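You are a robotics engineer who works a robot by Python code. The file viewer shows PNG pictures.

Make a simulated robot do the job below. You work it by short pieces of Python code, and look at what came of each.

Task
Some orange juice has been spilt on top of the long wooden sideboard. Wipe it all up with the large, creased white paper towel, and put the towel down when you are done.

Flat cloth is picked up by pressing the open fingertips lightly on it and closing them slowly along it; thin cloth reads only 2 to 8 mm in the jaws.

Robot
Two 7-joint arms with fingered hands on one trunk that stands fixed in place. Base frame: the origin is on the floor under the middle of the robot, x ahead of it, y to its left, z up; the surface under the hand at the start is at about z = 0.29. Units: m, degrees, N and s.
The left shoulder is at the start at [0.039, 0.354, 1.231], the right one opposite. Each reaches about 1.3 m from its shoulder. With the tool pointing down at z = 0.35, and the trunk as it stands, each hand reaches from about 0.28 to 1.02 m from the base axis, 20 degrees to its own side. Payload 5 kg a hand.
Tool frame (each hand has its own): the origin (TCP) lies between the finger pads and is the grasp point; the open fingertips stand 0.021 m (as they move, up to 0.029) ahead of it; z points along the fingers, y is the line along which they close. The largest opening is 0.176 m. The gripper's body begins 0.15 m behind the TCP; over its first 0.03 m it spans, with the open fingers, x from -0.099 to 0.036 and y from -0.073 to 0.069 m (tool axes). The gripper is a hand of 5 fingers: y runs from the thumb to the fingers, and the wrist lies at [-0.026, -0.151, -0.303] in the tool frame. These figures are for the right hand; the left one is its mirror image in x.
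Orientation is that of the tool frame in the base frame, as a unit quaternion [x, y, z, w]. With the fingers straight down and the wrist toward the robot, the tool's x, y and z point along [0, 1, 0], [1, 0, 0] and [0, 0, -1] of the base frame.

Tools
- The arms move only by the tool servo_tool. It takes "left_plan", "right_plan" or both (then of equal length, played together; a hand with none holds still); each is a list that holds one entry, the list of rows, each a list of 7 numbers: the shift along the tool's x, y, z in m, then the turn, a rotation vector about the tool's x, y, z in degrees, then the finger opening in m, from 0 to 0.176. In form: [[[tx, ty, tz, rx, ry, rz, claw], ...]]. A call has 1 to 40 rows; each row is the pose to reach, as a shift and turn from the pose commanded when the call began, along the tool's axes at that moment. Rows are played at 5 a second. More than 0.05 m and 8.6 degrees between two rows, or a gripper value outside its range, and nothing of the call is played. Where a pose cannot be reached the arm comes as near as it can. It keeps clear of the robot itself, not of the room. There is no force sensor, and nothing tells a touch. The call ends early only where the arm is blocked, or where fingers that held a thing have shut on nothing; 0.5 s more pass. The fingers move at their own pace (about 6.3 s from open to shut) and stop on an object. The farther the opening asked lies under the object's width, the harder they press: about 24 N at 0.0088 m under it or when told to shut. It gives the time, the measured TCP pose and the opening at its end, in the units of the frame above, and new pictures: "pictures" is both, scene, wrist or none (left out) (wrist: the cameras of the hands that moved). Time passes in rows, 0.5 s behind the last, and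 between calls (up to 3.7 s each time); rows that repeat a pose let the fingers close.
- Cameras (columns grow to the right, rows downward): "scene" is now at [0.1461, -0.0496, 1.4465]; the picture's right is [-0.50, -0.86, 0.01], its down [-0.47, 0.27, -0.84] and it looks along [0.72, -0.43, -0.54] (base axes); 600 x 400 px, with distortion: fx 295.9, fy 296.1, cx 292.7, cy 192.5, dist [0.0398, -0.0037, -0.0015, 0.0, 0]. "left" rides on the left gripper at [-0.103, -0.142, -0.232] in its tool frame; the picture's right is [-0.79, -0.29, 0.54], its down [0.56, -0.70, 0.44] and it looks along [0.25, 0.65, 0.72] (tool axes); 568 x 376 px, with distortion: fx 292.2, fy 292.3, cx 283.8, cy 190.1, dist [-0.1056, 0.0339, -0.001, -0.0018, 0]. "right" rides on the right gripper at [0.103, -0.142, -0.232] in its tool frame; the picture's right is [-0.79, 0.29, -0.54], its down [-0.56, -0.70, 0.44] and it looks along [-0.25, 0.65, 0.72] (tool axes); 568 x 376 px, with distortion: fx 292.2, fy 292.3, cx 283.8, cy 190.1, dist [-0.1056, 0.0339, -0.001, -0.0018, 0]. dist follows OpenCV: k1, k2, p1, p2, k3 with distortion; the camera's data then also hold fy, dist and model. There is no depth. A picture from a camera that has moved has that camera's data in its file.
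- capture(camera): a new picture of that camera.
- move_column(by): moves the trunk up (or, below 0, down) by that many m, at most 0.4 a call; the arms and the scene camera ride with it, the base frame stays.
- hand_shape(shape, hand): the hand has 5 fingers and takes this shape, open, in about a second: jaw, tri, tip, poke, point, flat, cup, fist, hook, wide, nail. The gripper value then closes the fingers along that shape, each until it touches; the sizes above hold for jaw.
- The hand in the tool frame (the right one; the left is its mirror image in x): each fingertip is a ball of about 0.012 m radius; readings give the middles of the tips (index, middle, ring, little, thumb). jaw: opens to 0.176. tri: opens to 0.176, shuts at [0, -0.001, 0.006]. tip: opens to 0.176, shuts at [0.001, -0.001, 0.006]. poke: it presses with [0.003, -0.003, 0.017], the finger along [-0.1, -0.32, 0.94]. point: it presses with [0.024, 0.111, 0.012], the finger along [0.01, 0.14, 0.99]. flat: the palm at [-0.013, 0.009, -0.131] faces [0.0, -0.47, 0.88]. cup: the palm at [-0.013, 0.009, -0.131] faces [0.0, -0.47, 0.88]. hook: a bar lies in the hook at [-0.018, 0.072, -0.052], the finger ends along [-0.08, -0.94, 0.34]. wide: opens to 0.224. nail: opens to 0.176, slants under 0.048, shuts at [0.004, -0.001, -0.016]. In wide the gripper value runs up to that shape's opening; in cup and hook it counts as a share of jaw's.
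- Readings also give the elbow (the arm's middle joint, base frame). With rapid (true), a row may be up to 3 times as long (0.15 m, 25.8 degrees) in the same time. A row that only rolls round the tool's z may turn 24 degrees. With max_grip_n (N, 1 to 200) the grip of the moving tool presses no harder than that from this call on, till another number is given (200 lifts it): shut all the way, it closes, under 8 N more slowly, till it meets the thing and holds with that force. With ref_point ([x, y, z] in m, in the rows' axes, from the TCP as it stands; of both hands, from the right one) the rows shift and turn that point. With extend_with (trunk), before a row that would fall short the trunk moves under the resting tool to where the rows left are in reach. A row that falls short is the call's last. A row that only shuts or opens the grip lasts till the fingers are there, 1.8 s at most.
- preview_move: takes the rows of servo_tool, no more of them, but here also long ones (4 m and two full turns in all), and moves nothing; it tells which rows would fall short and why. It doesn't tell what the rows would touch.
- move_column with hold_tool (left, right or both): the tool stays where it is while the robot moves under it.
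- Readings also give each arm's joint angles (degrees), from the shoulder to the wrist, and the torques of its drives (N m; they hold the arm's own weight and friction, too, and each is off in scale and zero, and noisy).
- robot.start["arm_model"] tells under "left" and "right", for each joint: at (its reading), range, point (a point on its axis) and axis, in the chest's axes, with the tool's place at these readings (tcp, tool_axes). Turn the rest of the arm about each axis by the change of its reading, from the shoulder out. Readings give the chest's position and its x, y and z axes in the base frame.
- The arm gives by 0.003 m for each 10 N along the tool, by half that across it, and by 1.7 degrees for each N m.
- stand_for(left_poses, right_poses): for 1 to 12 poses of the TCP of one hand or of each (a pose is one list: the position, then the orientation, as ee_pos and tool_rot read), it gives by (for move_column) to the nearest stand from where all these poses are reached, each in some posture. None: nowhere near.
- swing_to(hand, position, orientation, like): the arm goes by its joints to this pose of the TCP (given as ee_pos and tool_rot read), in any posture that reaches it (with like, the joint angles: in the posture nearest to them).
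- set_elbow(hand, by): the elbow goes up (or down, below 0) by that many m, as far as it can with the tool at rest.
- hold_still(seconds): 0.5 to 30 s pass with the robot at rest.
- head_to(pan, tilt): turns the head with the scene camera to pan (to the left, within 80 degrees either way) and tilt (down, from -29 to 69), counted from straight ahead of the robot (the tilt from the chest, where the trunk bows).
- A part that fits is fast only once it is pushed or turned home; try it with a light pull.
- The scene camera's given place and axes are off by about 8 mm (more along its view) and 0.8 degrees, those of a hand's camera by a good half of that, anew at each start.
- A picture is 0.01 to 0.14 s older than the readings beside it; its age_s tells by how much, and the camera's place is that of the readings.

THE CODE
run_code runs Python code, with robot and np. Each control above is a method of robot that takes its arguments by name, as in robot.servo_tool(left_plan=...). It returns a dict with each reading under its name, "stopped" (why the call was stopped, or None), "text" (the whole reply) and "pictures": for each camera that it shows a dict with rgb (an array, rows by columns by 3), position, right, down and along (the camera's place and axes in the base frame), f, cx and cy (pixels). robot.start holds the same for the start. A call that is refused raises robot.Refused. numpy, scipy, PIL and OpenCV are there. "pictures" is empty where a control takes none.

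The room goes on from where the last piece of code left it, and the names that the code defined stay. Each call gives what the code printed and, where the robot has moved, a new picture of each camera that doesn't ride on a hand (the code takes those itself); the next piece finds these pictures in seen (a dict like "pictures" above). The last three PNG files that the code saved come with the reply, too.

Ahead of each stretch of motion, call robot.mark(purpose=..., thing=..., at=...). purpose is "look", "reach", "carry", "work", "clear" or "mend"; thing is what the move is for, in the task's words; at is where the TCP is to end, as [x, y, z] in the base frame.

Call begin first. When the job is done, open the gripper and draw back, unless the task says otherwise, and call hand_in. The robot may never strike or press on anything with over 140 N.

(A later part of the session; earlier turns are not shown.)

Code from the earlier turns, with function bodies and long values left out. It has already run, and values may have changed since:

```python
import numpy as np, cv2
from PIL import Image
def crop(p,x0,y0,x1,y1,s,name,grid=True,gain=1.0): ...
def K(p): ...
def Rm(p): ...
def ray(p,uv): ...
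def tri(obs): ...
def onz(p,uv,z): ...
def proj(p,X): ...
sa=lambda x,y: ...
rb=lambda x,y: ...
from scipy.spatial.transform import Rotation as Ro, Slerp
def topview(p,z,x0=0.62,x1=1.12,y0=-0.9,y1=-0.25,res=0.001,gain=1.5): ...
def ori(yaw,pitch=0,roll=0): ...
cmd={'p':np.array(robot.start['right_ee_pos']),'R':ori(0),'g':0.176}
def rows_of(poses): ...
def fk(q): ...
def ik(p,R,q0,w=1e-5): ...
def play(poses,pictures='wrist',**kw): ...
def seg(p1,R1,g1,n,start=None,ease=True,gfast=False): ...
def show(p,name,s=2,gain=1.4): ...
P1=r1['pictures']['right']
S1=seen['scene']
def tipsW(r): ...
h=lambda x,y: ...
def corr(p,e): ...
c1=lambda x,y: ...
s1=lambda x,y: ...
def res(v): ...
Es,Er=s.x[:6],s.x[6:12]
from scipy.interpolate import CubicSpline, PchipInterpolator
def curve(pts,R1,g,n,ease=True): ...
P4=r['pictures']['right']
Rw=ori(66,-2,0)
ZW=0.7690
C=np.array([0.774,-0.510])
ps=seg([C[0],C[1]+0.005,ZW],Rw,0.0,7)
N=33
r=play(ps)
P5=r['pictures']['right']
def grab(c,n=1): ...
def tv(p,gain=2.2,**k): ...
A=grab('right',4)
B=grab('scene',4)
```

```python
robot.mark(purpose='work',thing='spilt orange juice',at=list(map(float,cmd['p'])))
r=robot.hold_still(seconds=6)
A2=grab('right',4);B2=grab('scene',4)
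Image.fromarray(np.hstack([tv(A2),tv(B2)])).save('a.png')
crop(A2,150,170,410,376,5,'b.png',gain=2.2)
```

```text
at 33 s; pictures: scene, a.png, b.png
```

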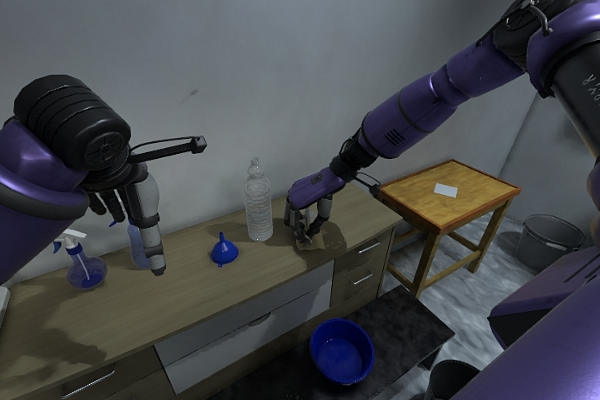

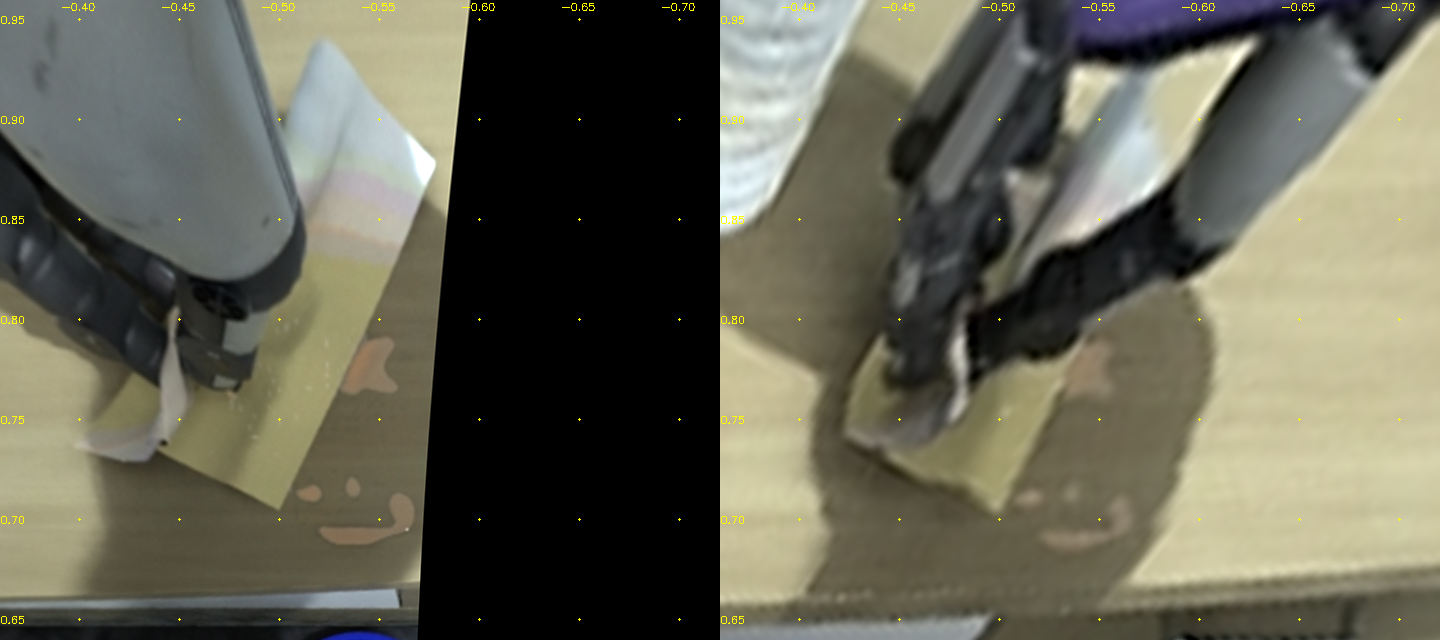

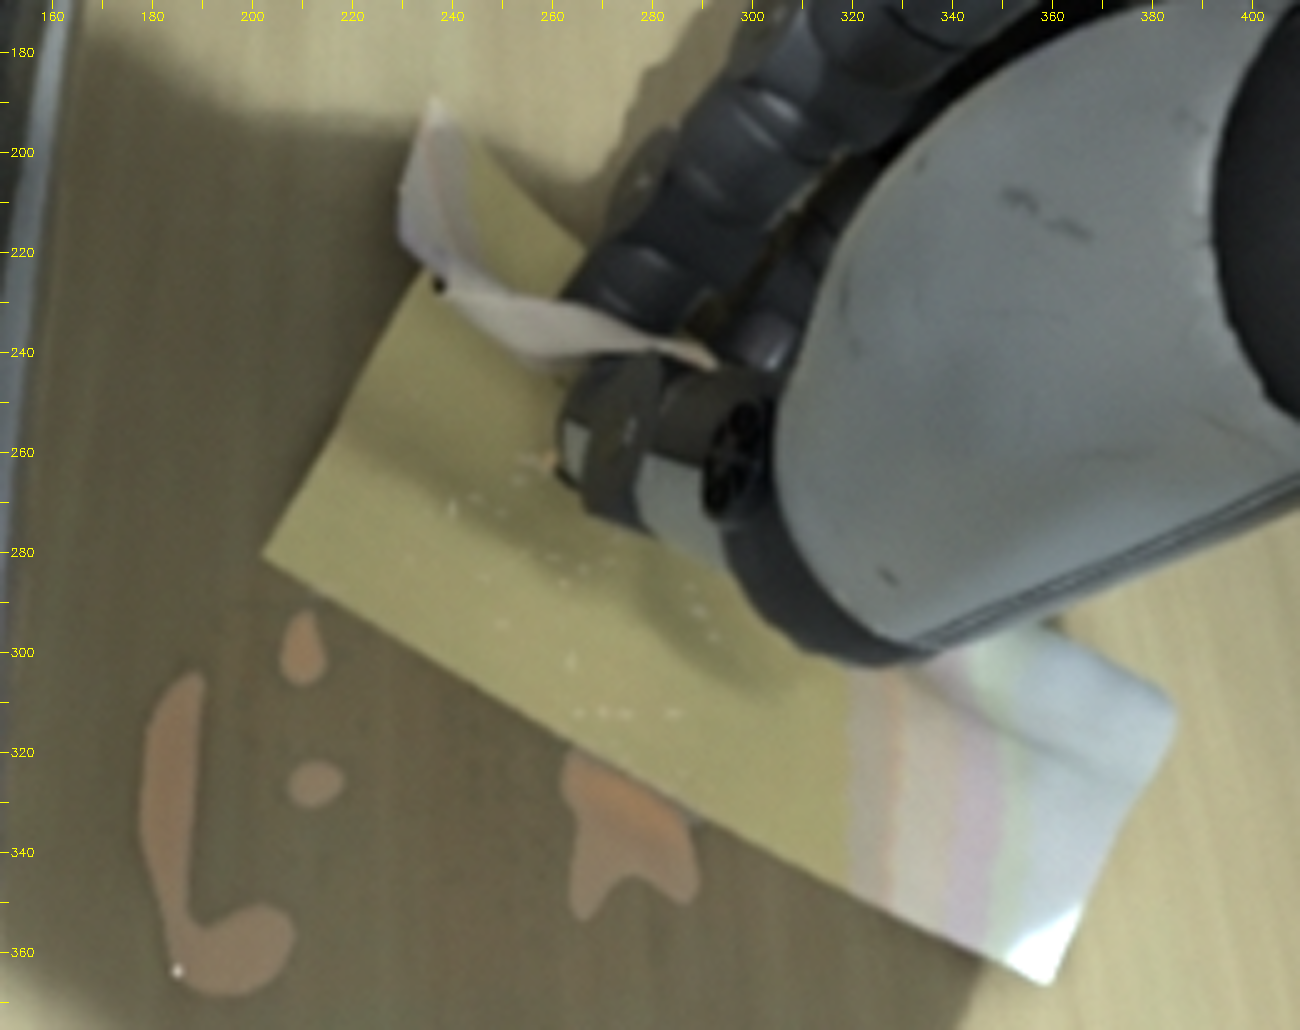

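```python
Rt=ori(60,-2,15)
print(Rt.as_matrix())
ps=curve([[0.772,-0.475,0.805],[0.75,-0.505,0.838],[0.72,-0.54,0.845]],Rt,0.0,12)
print(robot.preview_move(right_plan=[rows_of(ps)])['text'])
robot.mark(purpose='work',thing='spilt orange juice',at=[0.72,-0.54,0.845])
r=play(ps)
A=grab('right',4);B=grab('scene',4)
Image.fromarray(np.hstack([tv(A,gain=1.8),tv(B,gain=1.8)])).save('a.png')
show(A,'b.png',gain=1.7)
crop(B,250,170,390,280,7,'c.png',gain=1.8)
```

```text
[[-0.841   0.4997 -0.2073]
 [ 0.4751  0.8655  0.1586]
 [ 0.2587  0.0349 -0.9653]]
every row is in reach
right fingertips at the last pose, as now bent (base frame): [[0.717, -0.52, 0.843], [0.739, -0.54, 0.837], [0.765, -0.554, 0.834], [0.794, -0.567, 0.848], [0.714, -0.544, 0.844]]
stopped None | cmd [ 0.72  -0.54   0.845] meas [0.7198, -0.5402, 0.8457] rot err [-0.33  0.15 -0.33] gap 0.0045
 q [-49.3, 133.2, 11.2, 80.9, 5.4, 53.7, 90.7] tau [68.63, 24.2, 22.38, -18.9, 5.23, 2.24, 0.92]
 tips [[0.0106, 0.0165, 0.0066], [-0.0179, 0.0095, 0.0052], [-0.0475, 0.0098, -0.0006], [-0.0744, 0.0128, -0.0217], [0.0021, -0.0061, 0.0016]]
at 36 s; pictures: scene, a.png, b.png, c.png
```

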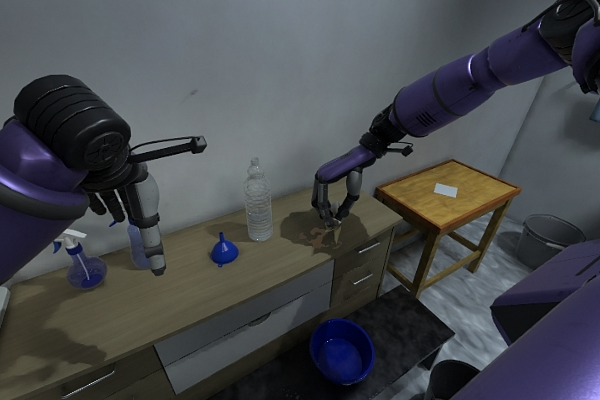

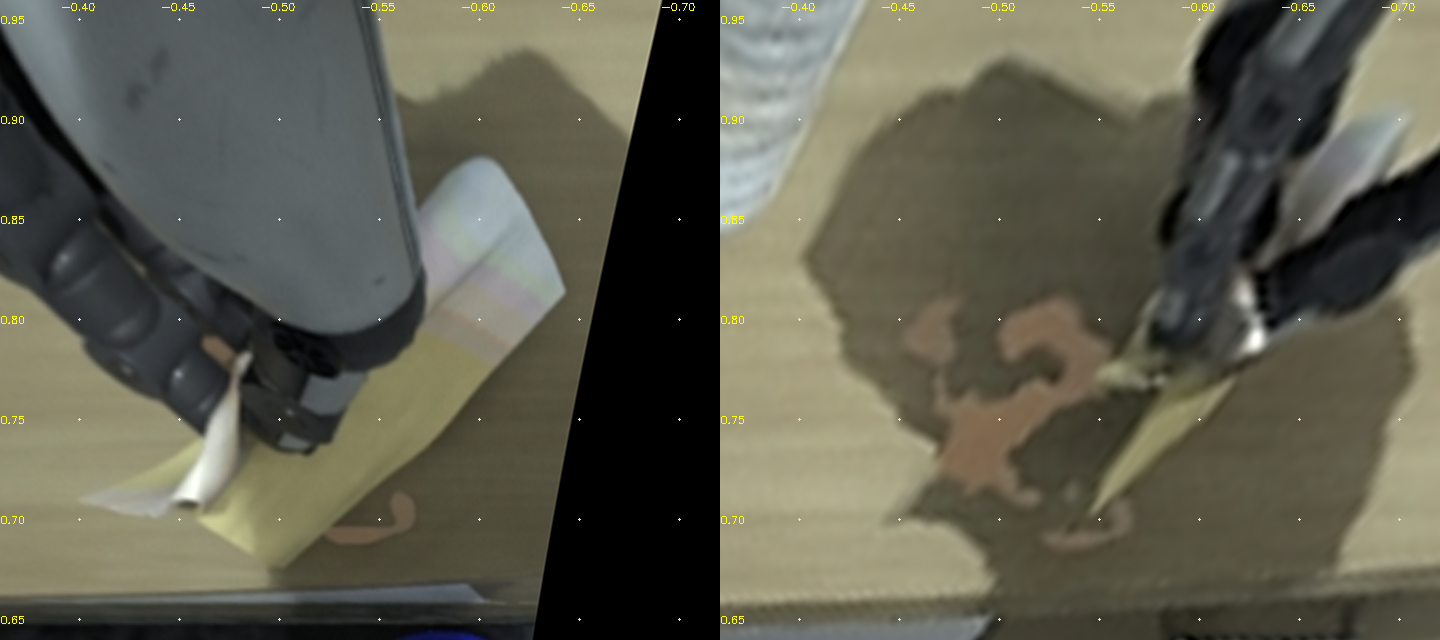

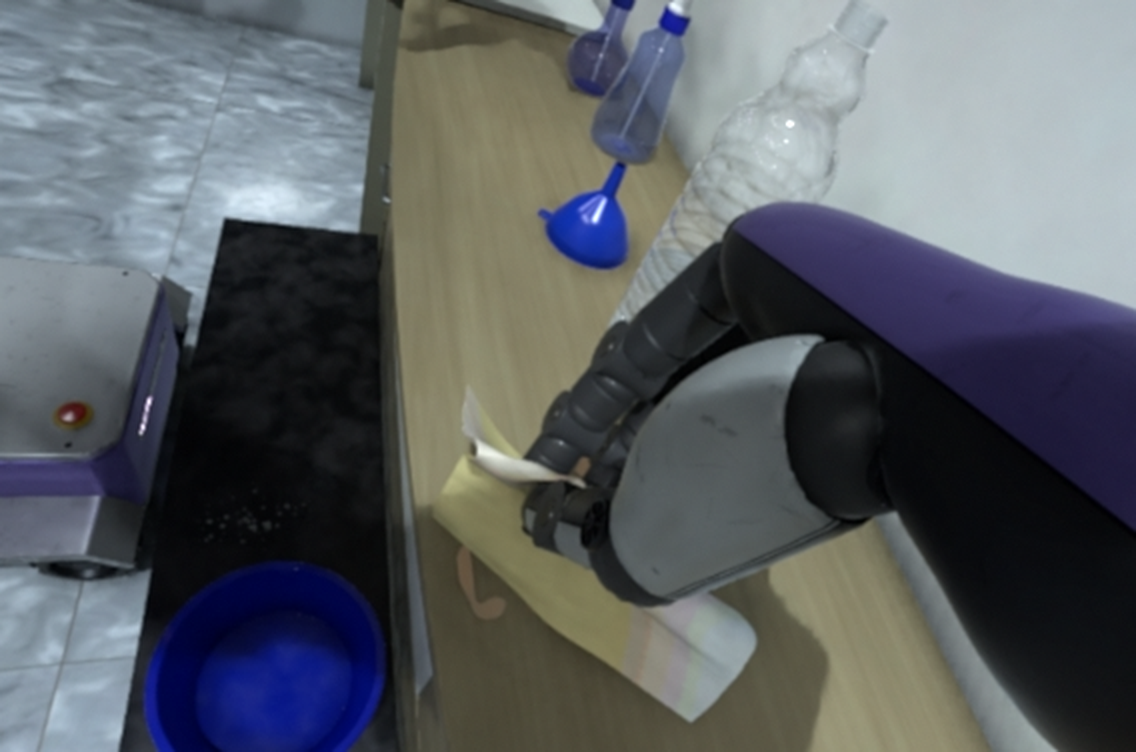

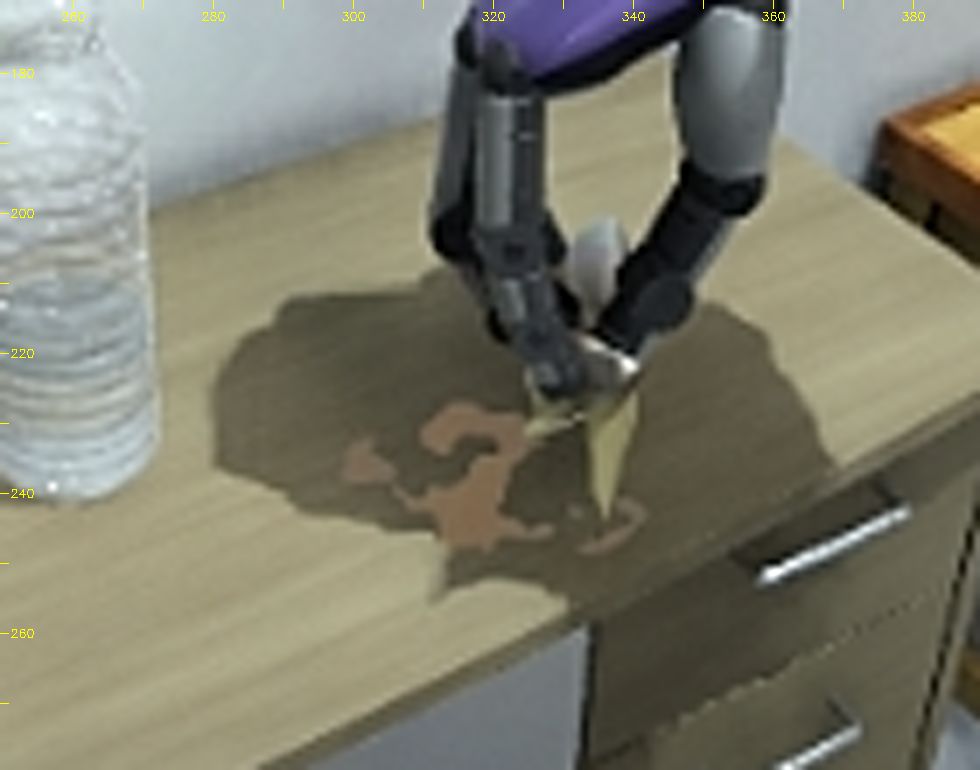

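```python
cc=lambda x,y:(250+x/7-.5,170+y/7-.5)
def tool(X,r): return Ro.from_quat(r['right_tool_rot']).inv().apply(X-np.array(r['right_ee_pos']))
for n,a,b in [('nearThumbCorner',cc(606,522),h(432,512)),('nearFingerCorner',cc(522,435),h(468,386)),('farTop',cc(610,217),h(752,630)),('nearTop',cc(635,368),h(473,447))]:
    X,e=tri([(B,a),(A,b)]);print(n,X,np.round(e,4),tool(X,r))
def col(p,X):
    u=proj(p,[X[0],X[1],0.752])[0];return cv2.getRectSubPix(np.float32(p['rgb']),(3,3),tuple(map(float,u))).mean((0,1))
print('orig wrist shade',col(corr(P1,Er),(0.76,-0.515)),col(corr(P1,Er),(0.785,-0.53)),'wood',col(corr(P1,Er),(0.74,-0.55)))
print('now wrist',col(A2,(0.692,-0.535)),col(A2,(0.783,-0.546)),col(A2,(0.77,-0.55)),'wood',col(A2,(0.74,-0.55)))
print('orig scene',col(corr(S1,Es),(0.78,-0.5)),'wood',col(corr(S1,Es),(0.74,-0.46)),col(corr(S1,Es),(0.73,-0.58)))
print('now scene',col(B,(0.74,-0.49)),col(B,(0.8,-0.525)),col(B,(0.79,-0.465)),'wood',col(B,(0.70,-0.41)),col(B,(0.83,-0.47)))
crop(A,200,170,410,376,5,'b.png',gain=2.0)
L=grab('left',2);show(L,'a.png')
```

```text
nearThumbCorner [ 0.6693 -0.5161  0.7904] [0.0005 0.0005] [ 0.0395 -0.0065  0.0677]
nearFingerCorner [ 0.6819 -0.4742  0.8509] [0.0007 0.0007] [0.0643 0.0386 0.0137]
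farTop [ 0.8029 -0.6138  0.8459] [0.0018 0.0018] [-0.1046 -0.0226 -0.0295]
nearTop [ 0.6728 -0.5253  0.8742] [0.0002 0.0002] [ 0.0541 -0.0092 -0.0153]
orig wrist shade [86.5854 63.1173 36.4326] [88.8821 64.4593 37.7445] wood [45.4677 43.8037 33.7318]
now wrist [58.7563 49.3668 38.0835] [64.0184 53.7765 42.1543] [63.067  55.5618 45.0727] wood [46.0755 42.6431 32.4215]
orig scene [86.1964 65.3345 42.8139] wood [93.4281 90.6579 72.5512] [52.0258 49.6505 38.7857]
now scene [70.5257 57.6209 43.3562] [68.1736 57.7365 45.5788] [66.4573 58.5784 47.2617] wood [93.6983 90.7539 72.7912] [50.1199 48.05   37.3983]
at 36 s; pictures: b.png, a.png
```

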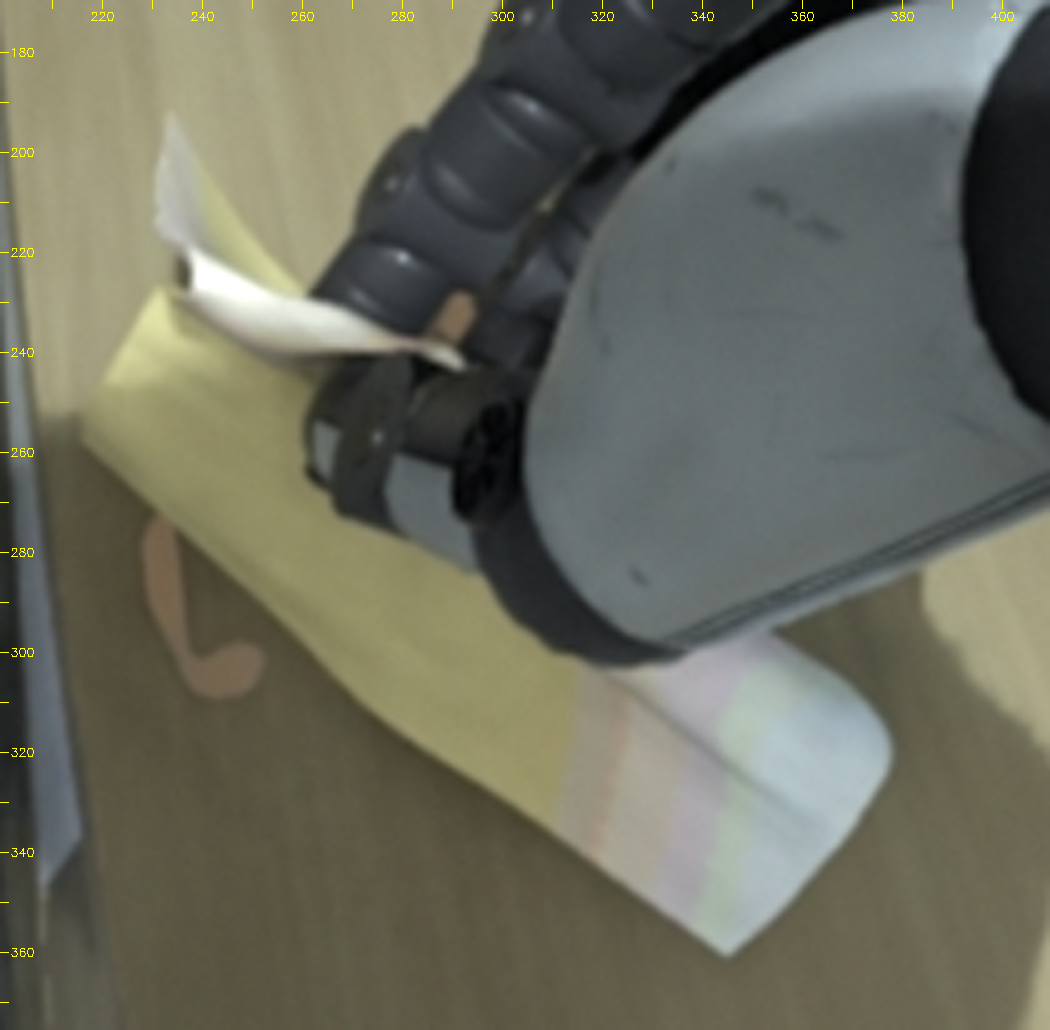

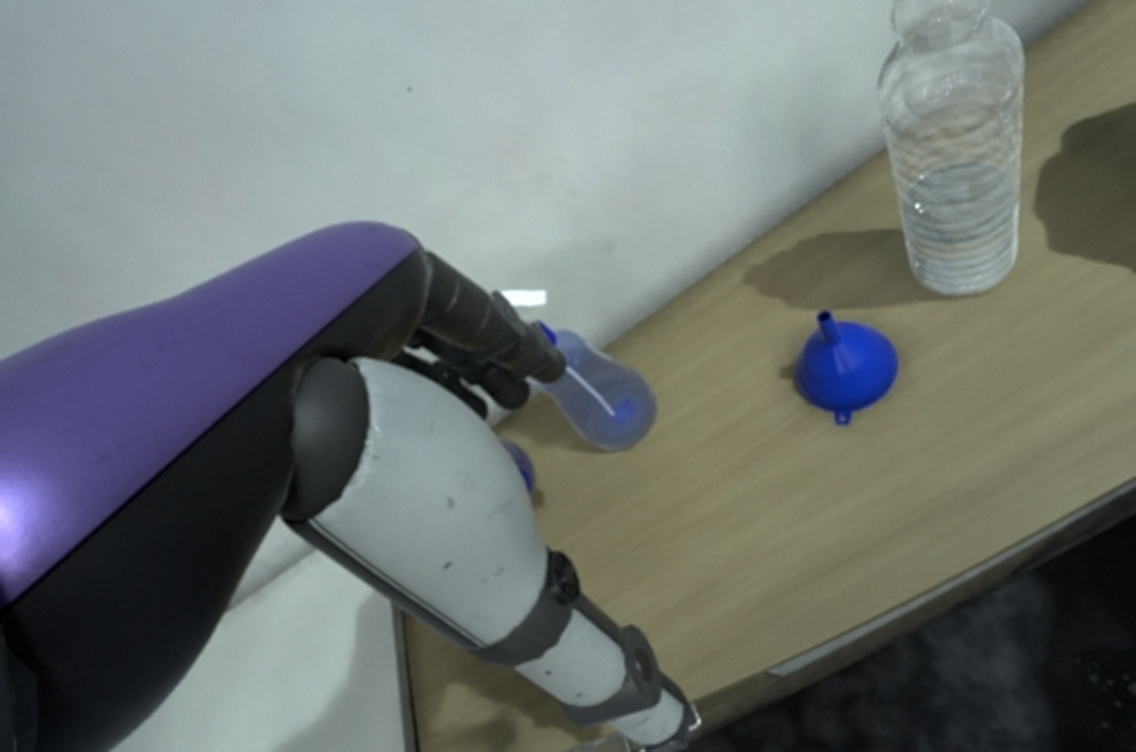

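```python
import time;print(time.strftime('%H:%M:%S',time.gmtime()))
HP=np.array([[x,y,z] for x in np.linspace(-0.088,0.025,6) for y,z in [(0.015,0.0),(0.035,-0.02),(0.053,-0.045),(0.058,-0.075),(0.06,-0.11),(0.02,-0.16),(-0.03,-0.226),(-0.09,-0.3)]]+[[0.103,-0.142,-0.232]])
BOT=np.array([0.877,-0.347])
def clear(ps):
    return min((np.linalg.norm((p+R.apply(HP))[:,:2]-BOT,axis=1)-0.043-0.015).min() for p,R,g in ps)
Rb=ori(66,-10,14)
ps=curve([[0.714,-0.515,0.808],[0.708,-0.485,0.784],[0.705,-0.452,0.780]],Rb,0.0,18)
print(clear(ps),robot.preview_move(right_plan=[rows_of(ps)])['text'])
assert clear(ps)>0.025
robot.mark(purpose='work',thing='spilt orange juice',at=list(map(float,ps[-1][0])))
r=play(ps)
def look(gain=1.8):
    global A,B
    A=grab('right',3);B=grab('scene',3)
    Image.fromarray(np.hstack([tv(A,gain=gain,x0=0.6,x1=0.92,y0=-0.70,y1=-0.34),tv(B,gain=gain,x0=0.6,x1=0.92,y0=-0.70,y1=-0.34)])).save('a.png')
    show(A,'b.png',gain=1.7)
    crop(B,250,175,390,285,7,'c.png',gain=gain)
look();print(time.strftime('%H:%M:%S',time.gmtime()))
```

```text
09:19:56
0.06020498399827286 every row is in reach
right fingertips at the last pose, as now bent (base frame): [[0.7, -0.432, 0.78], [0.725, -0.449, 0.774], [0.752, -0.46, 0.772], [0.781, -0.473, 0.787], [0.7, -0.456, 0.779]]
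stopped None | cmd [ 0.705 -0.452  0.78 ] meas [0.7054, -0.451, 0.7799] rot err [-0.1   0.06 -0.16] gap 0.0045
 q [-58.7, 131.4, 19.9, 85.2, 8.8, 48.4, 80.1] tau [66.14, 17.82, 25.62, -11.9, 5.4, 3.01, 0.69]
 tips [[0.0106, 0.0165, 0.0066], [-0.0179, 0.0095, 0.0052], [-0.0475, 0.0098, -0.0006], [-0.0744, 0.0128, -0.0217], [0.0021, -0.0061, 0.0016]]
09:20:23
at 40 s; pictures: scene, a.png, b.png, c.png
```

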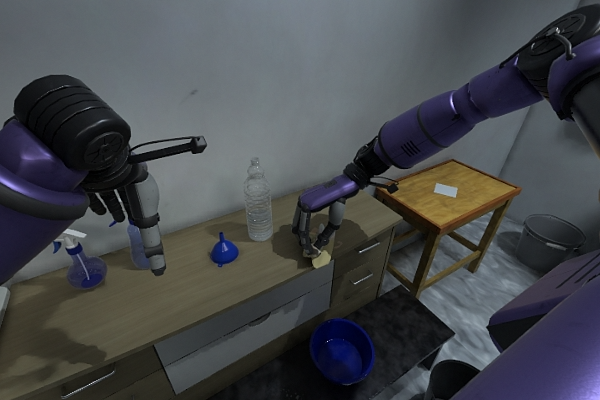

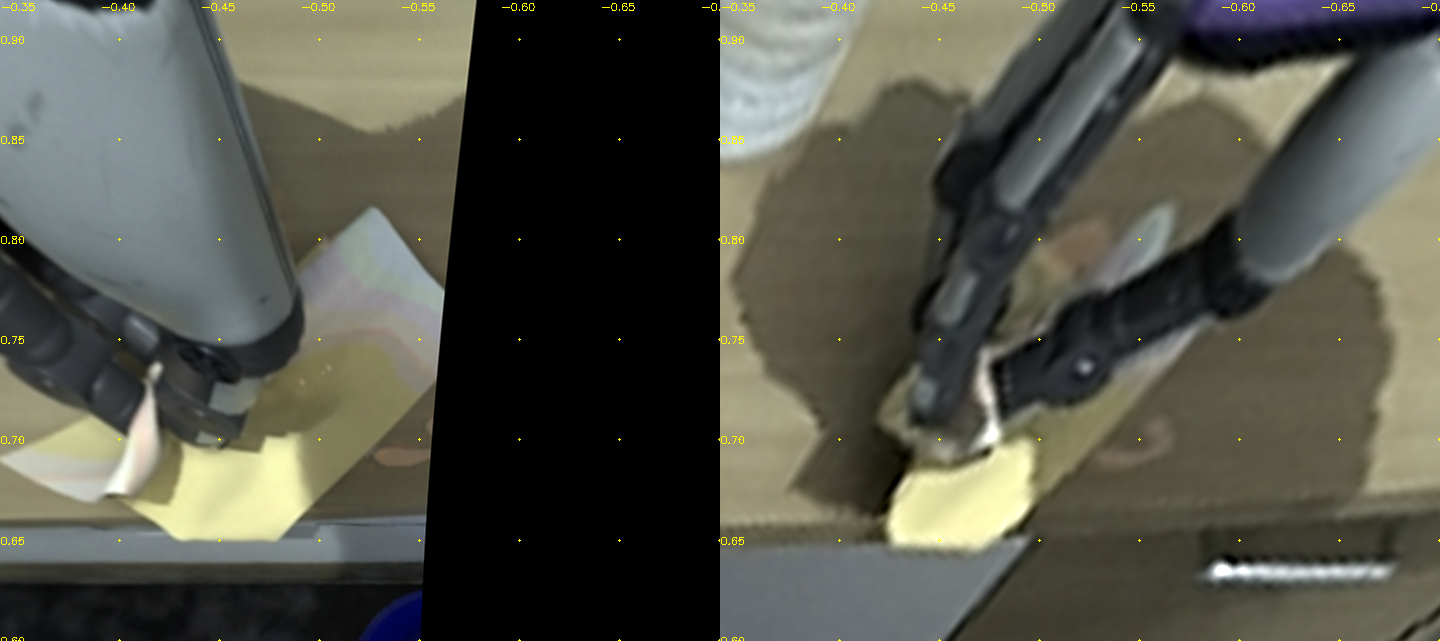

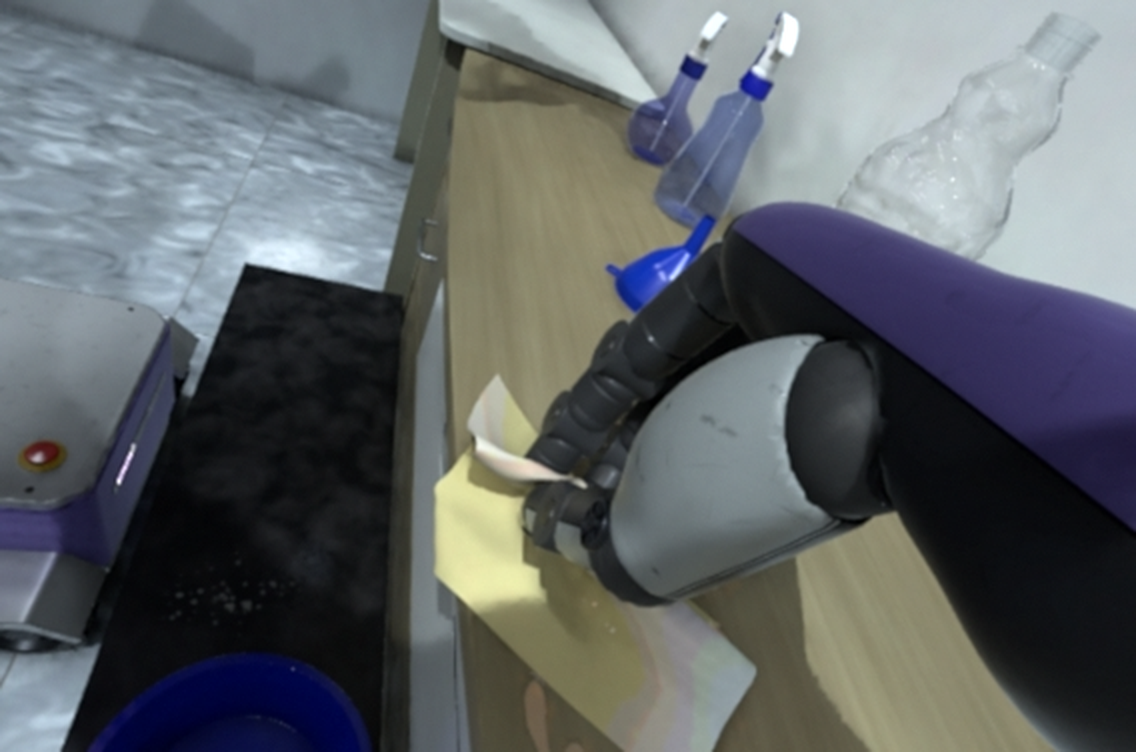

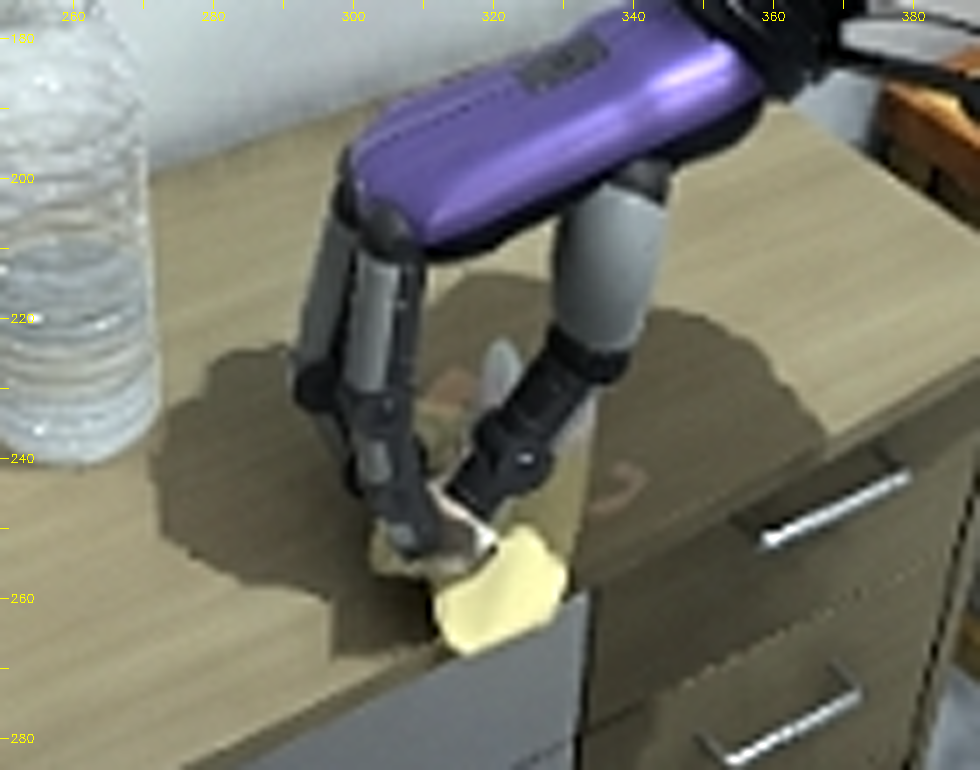

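```python
r=robot.hold_still(seconds=8)
look()
```

```text
at 48 s; pictures: scene, a.png, b.png, c.png
```

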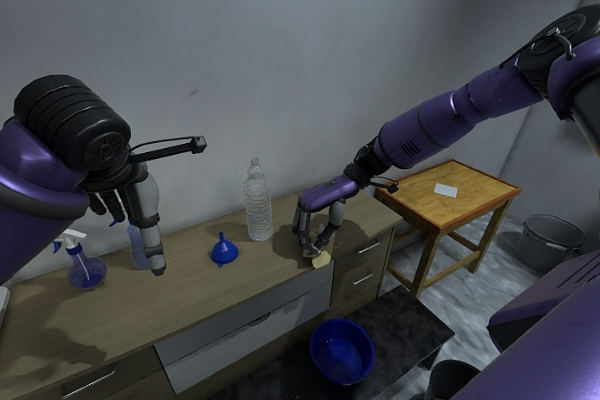

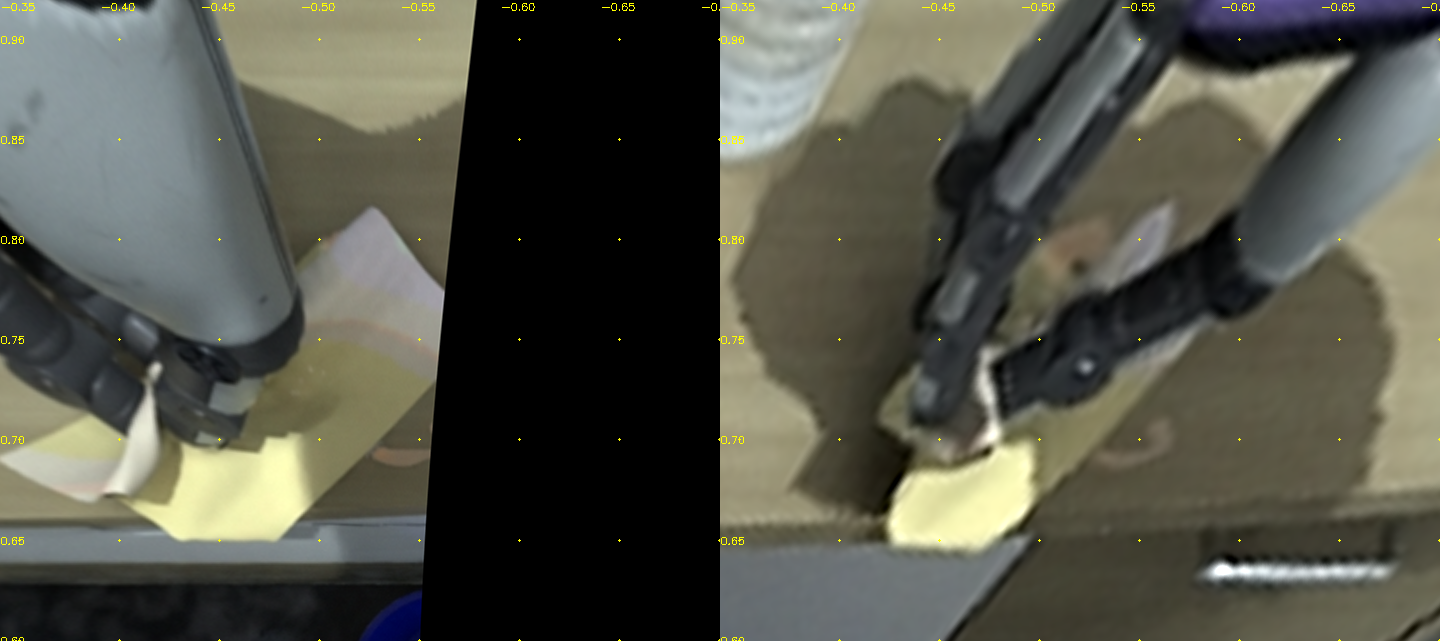

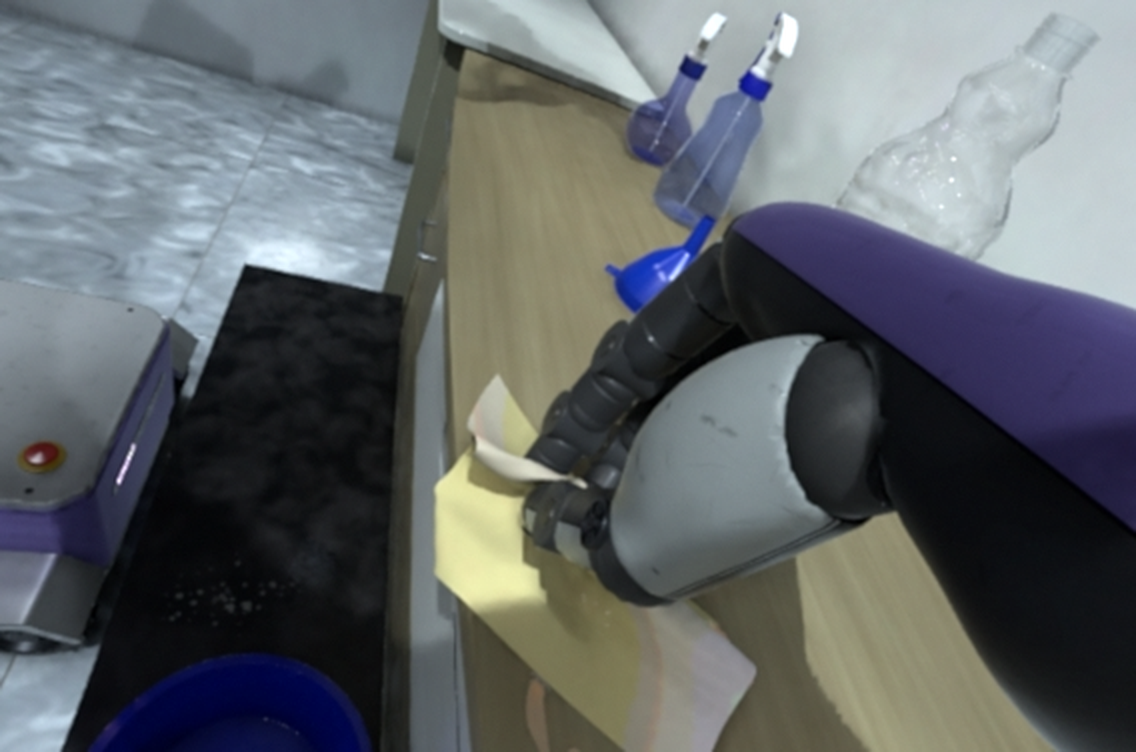

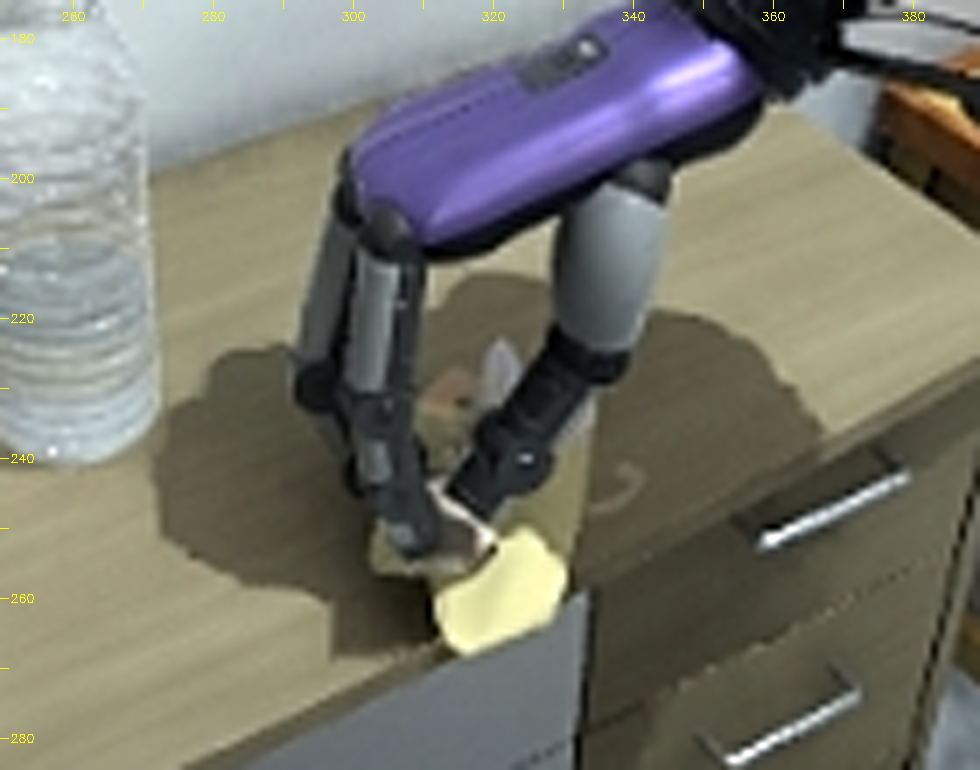

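```python
for R_,end in [(ori(66,-10,14),[0.742,-0.41,0.777]),(ori(70,-20,10),[0.738,-0.405,0.775]),(ori(75,-20,10),[0.728,-0.41,0.775]),(ori(80,-22,10),[0.72,-0.41,0.775])]:
    ps=curve([[0.735,-0.458,0.778],end],R_,0.0,40)
    print(clear(ps),robot.preview_move(right_plan=[rows_of(ps)])['text'])
```

```text
0.006169209446264368 every row is in reach
right fingertips at the last pose, as now bent (base frame): [[0.737, -0.39, 0.777], [0.762, -0.407, 0.771], [0.789, -0.418, 0.769], [0.818, -0.431, 0.784], [0.737, -0.414, 0.776]]
0.006271941872852821 every row is in reach
right fingertips at the last pose, as now bent (base frame): [[0.732, -0.385, 0.777], [0.758, -0.4, 0.772], [0.786, -0.41, 0.772], [0.814, -0.423, 0.789], [0.734, -0.409, 0.773]]
0.010145371997540967 every row is in reach
right fingertips at the last pose, as now bent (base frame): [[0.72, -0.391, 0.777], [0.748, -0.403, 0.772], [0.776, -0.411, 0.772], [0.805, -0.421, 0.789], [0.724, -0.414, 0.773]]
0.012891992762979726 every row is in reach
right fingertips at the last pose, as now bent (base frame): [[0.711, -0.392, 0.778], [0.739, -0.401, 0.773], [0.768, -0.406, 0.772], [0.798, -0.415, 0.789], [0.716, -0.415, 0.773]]
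at 48 s; pictures: scene
```

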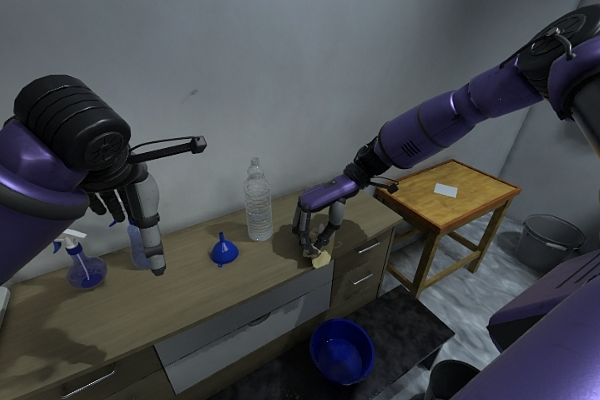

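```python
ST={'a':np.array([66,-10,14.])}
def keys(K_,ns,g=0.0):
    # K_: list of [x,y,z,yaw,pitch,roll]; ns: rows for each stretch
    pts=np.vstack([np.r_[cmd['p'],ST['a']],np.array(K_,float)]);t=np.r_[0,np.cumsum(ns)]
    f=PchipInterpolator(np.r_[-1,t,t[-1]+1],np.vstack([pts[0],pts,pts[-1]]))
    return [(f(i)[:3],ori(*f(i)[3:]),g) for i in range(1,t[-1]+1)]
def go(K_,ns,purpose='work',thing='spilt orange juice',g=0.0,minc=0.022):
    ps=keys(K_,ns,g);c=clear(ps);t=robot.preview_move(right_plan=[rows_of(ps)])['text'];print('clear',c,t)
    assert c>minc and t.startswith('every')
    robot.mark(purpose=purpose,thing=thing,at=list(map(float,ps[-1][0])))
    r=play(ps,pictures='none');ST['a']=np.array(K_[-1][3:],float);return r
r=go([[0.730,-0.462,0.777,74,-10,13],[0.706,-0.428,0.776,95,-14,12]],[13,27])
look()
```

```text
clear 0.016095127691359942 right hand would fall short: row 31, 32, 33, 34, 35, 36, 37, 38, 39, 40 (row 31: joint 1, 2 at its end (1 is at the shoulder); short by 0.003 m and 2.0 degrees; another posture of the arm reaches the last pose; with extend_with the robot looks for a place from which the rows are in reach)
right fingertips at the last pose, as now bent (base frame): [[0.692, -0.413, 0.777], [0.722, -0.415, 0.771], [0.751, -0.412, 0.77], [0.782, -0.41, 0.786], [0.704, -0.434, 0.774]]
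Traceback (most recent call last):
  File "code24", line 13, in <module>
    r=go([[0.730,-0.462,0.777,74,-10,13],[0.706,-0.428,0.776,95,-14,12]],[13,27])
  File "code24", line 10, in go
    assert c>minc and t.startswith('every')
           ^^^^^^^^^^^^^^^^^^^^^^^^^^^^^^^^
AssertionError
at 48 s; pictures: scene
```

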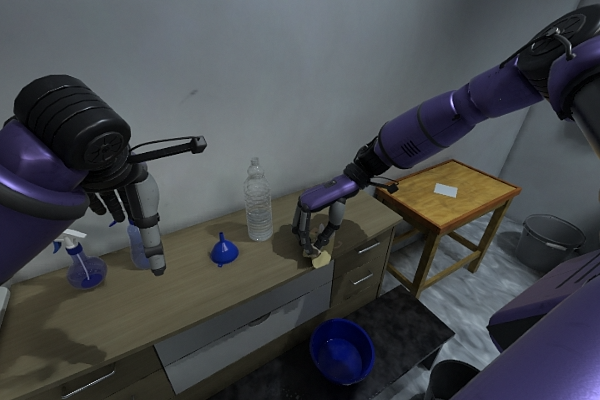

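```python
opts=[[[0.730,-0.462,0.774,72,-10,8],[0.706,-0.428,0.770,92,-12,3]],[[0.730,-0.462,0.774,72,-10,8],[0.709,-0.426,0.770,88,-12,3]]]
for K_ in opts:
    ps=keys(K_,[13,27]);t=robot.preview_move(right_plan=[rows_of(ps)])['text'];print(clear(ps),t)
    if clear(ps)>0.022 and t.startswith('every'):
        r=go(K_,[13,27]);look();break
```

```text
0.028558374043080717 every row is in reach
right fingertips at the last pose, as now bent (base frame): [[0.694, -0.411, 0.768], [0.724, -0.416, 0.768], [0.753, -0.416, 0.771], [0.781, -0.416, 0.792], [0.704, -0.434, 0.768]]
clear 0.028558374043080717 every row is in reach
right fingertips at the last pose, as now bent (base frame): [[0.694, -0.411, 0.768], [0.724, -0.416, 0.768], [0.753, -0.416, 0.771], [0.781, -0.416, 0.792], [0.704, -0.434, 0.768]]
stopped None | cmd [ 0.706 -0.428  0.77 ] meas [0.7054, -0.4277, 0.7717] rot err [-0.33 -0.22 -0.02] gap 0.0045
 q [-63.4, 134.7, 25.7, 81.0, 2.4, 57.4, 62.9] tau [69.41, 13.99, 25.62, -13.02, 5.58, 3.68, 1.03]
 tips [[0.0106, 0.0165, 0.0066], [-0.0179, 0.0095, 0.0052], [-0.0475, 0.0098, -0.0006], [-0.0744, 0.0128, -0.0217], [0.0021, -0.0061, 0.0016]]
at 56 s; pictures: scene, a.png, b.png, c.png
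```

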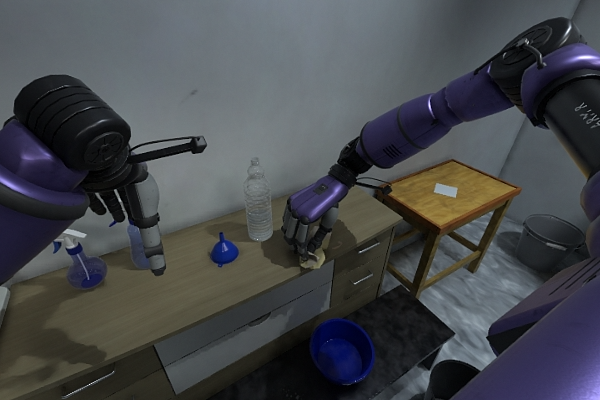

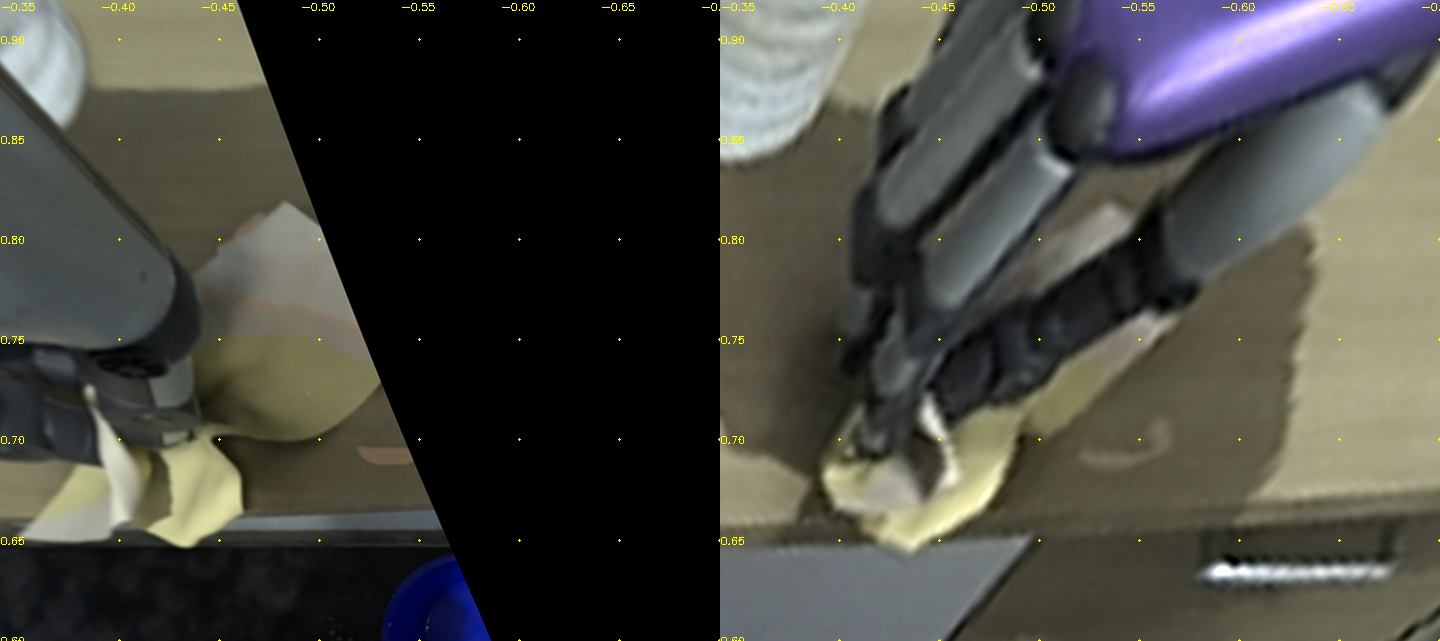

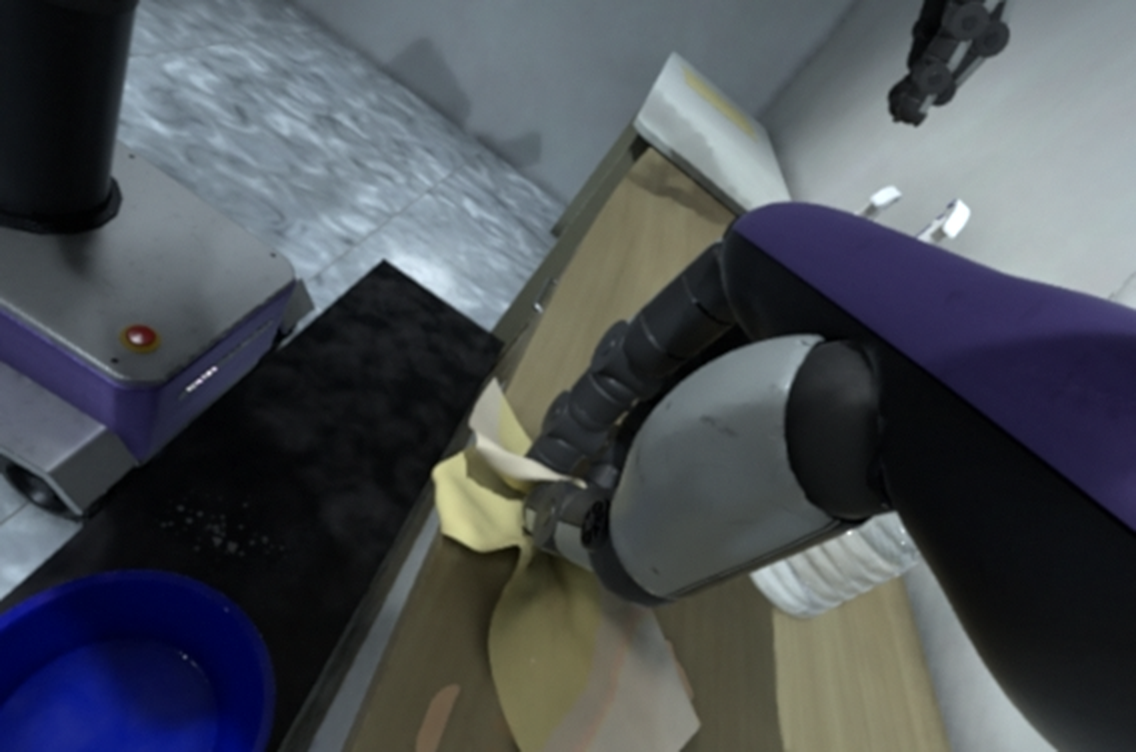

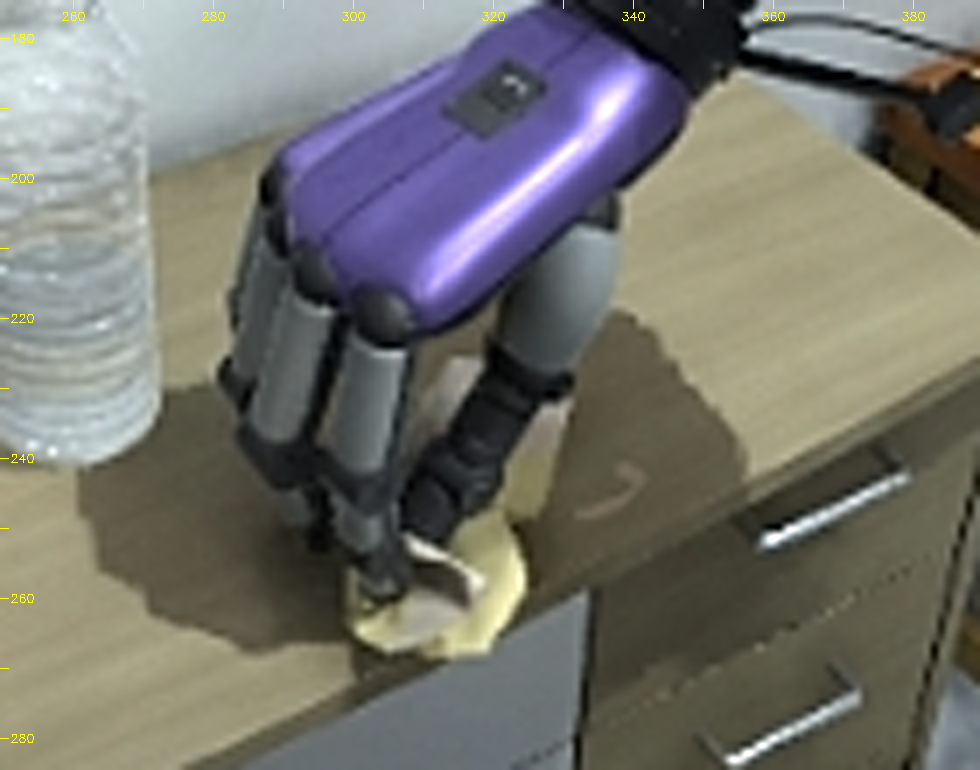

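```python
r=go([[0.715,-0.445,0.825,82,-8,4],[0.71,-0.55,0.862,60,-2,8]],[7,9])
look()
```

```text
clear 0.027281613663808213 every row is in reach
right fingertips at the last pose, as now bent (base frame): [[0.707, -0.53, 0.858], [0.73, -0.55, 0.856], [0.756, -0.565, 0.857], [0.783, -0.578, 0.875], [0.705, -0.554, 0.861]]
stopped None | cmd [ 0.71  -0.55   0.862] meas [0.7098, -0.5499, 0.8636] rot err [-0.33  0.11 -0.25] gap 0.0045
 q [-40.9, 131.1, 6.8, 88.9, 2.5, 46.0, 88.8] tau [64.16, 29.83, 25.0, -16.53, 4.77, 1.7, 0.89]
 tips [[0.0106, 0.0165, 0.0066], [-0.0179, 0.0095, 0.0052], [-0.0475, 0.0098, -0.0006], [-0.0744, 0.0128, -0.0217], [0.0021, -0.0061, 0.0016]]
at 60 s; pictures: scene, a.png, b.png, c.png
```

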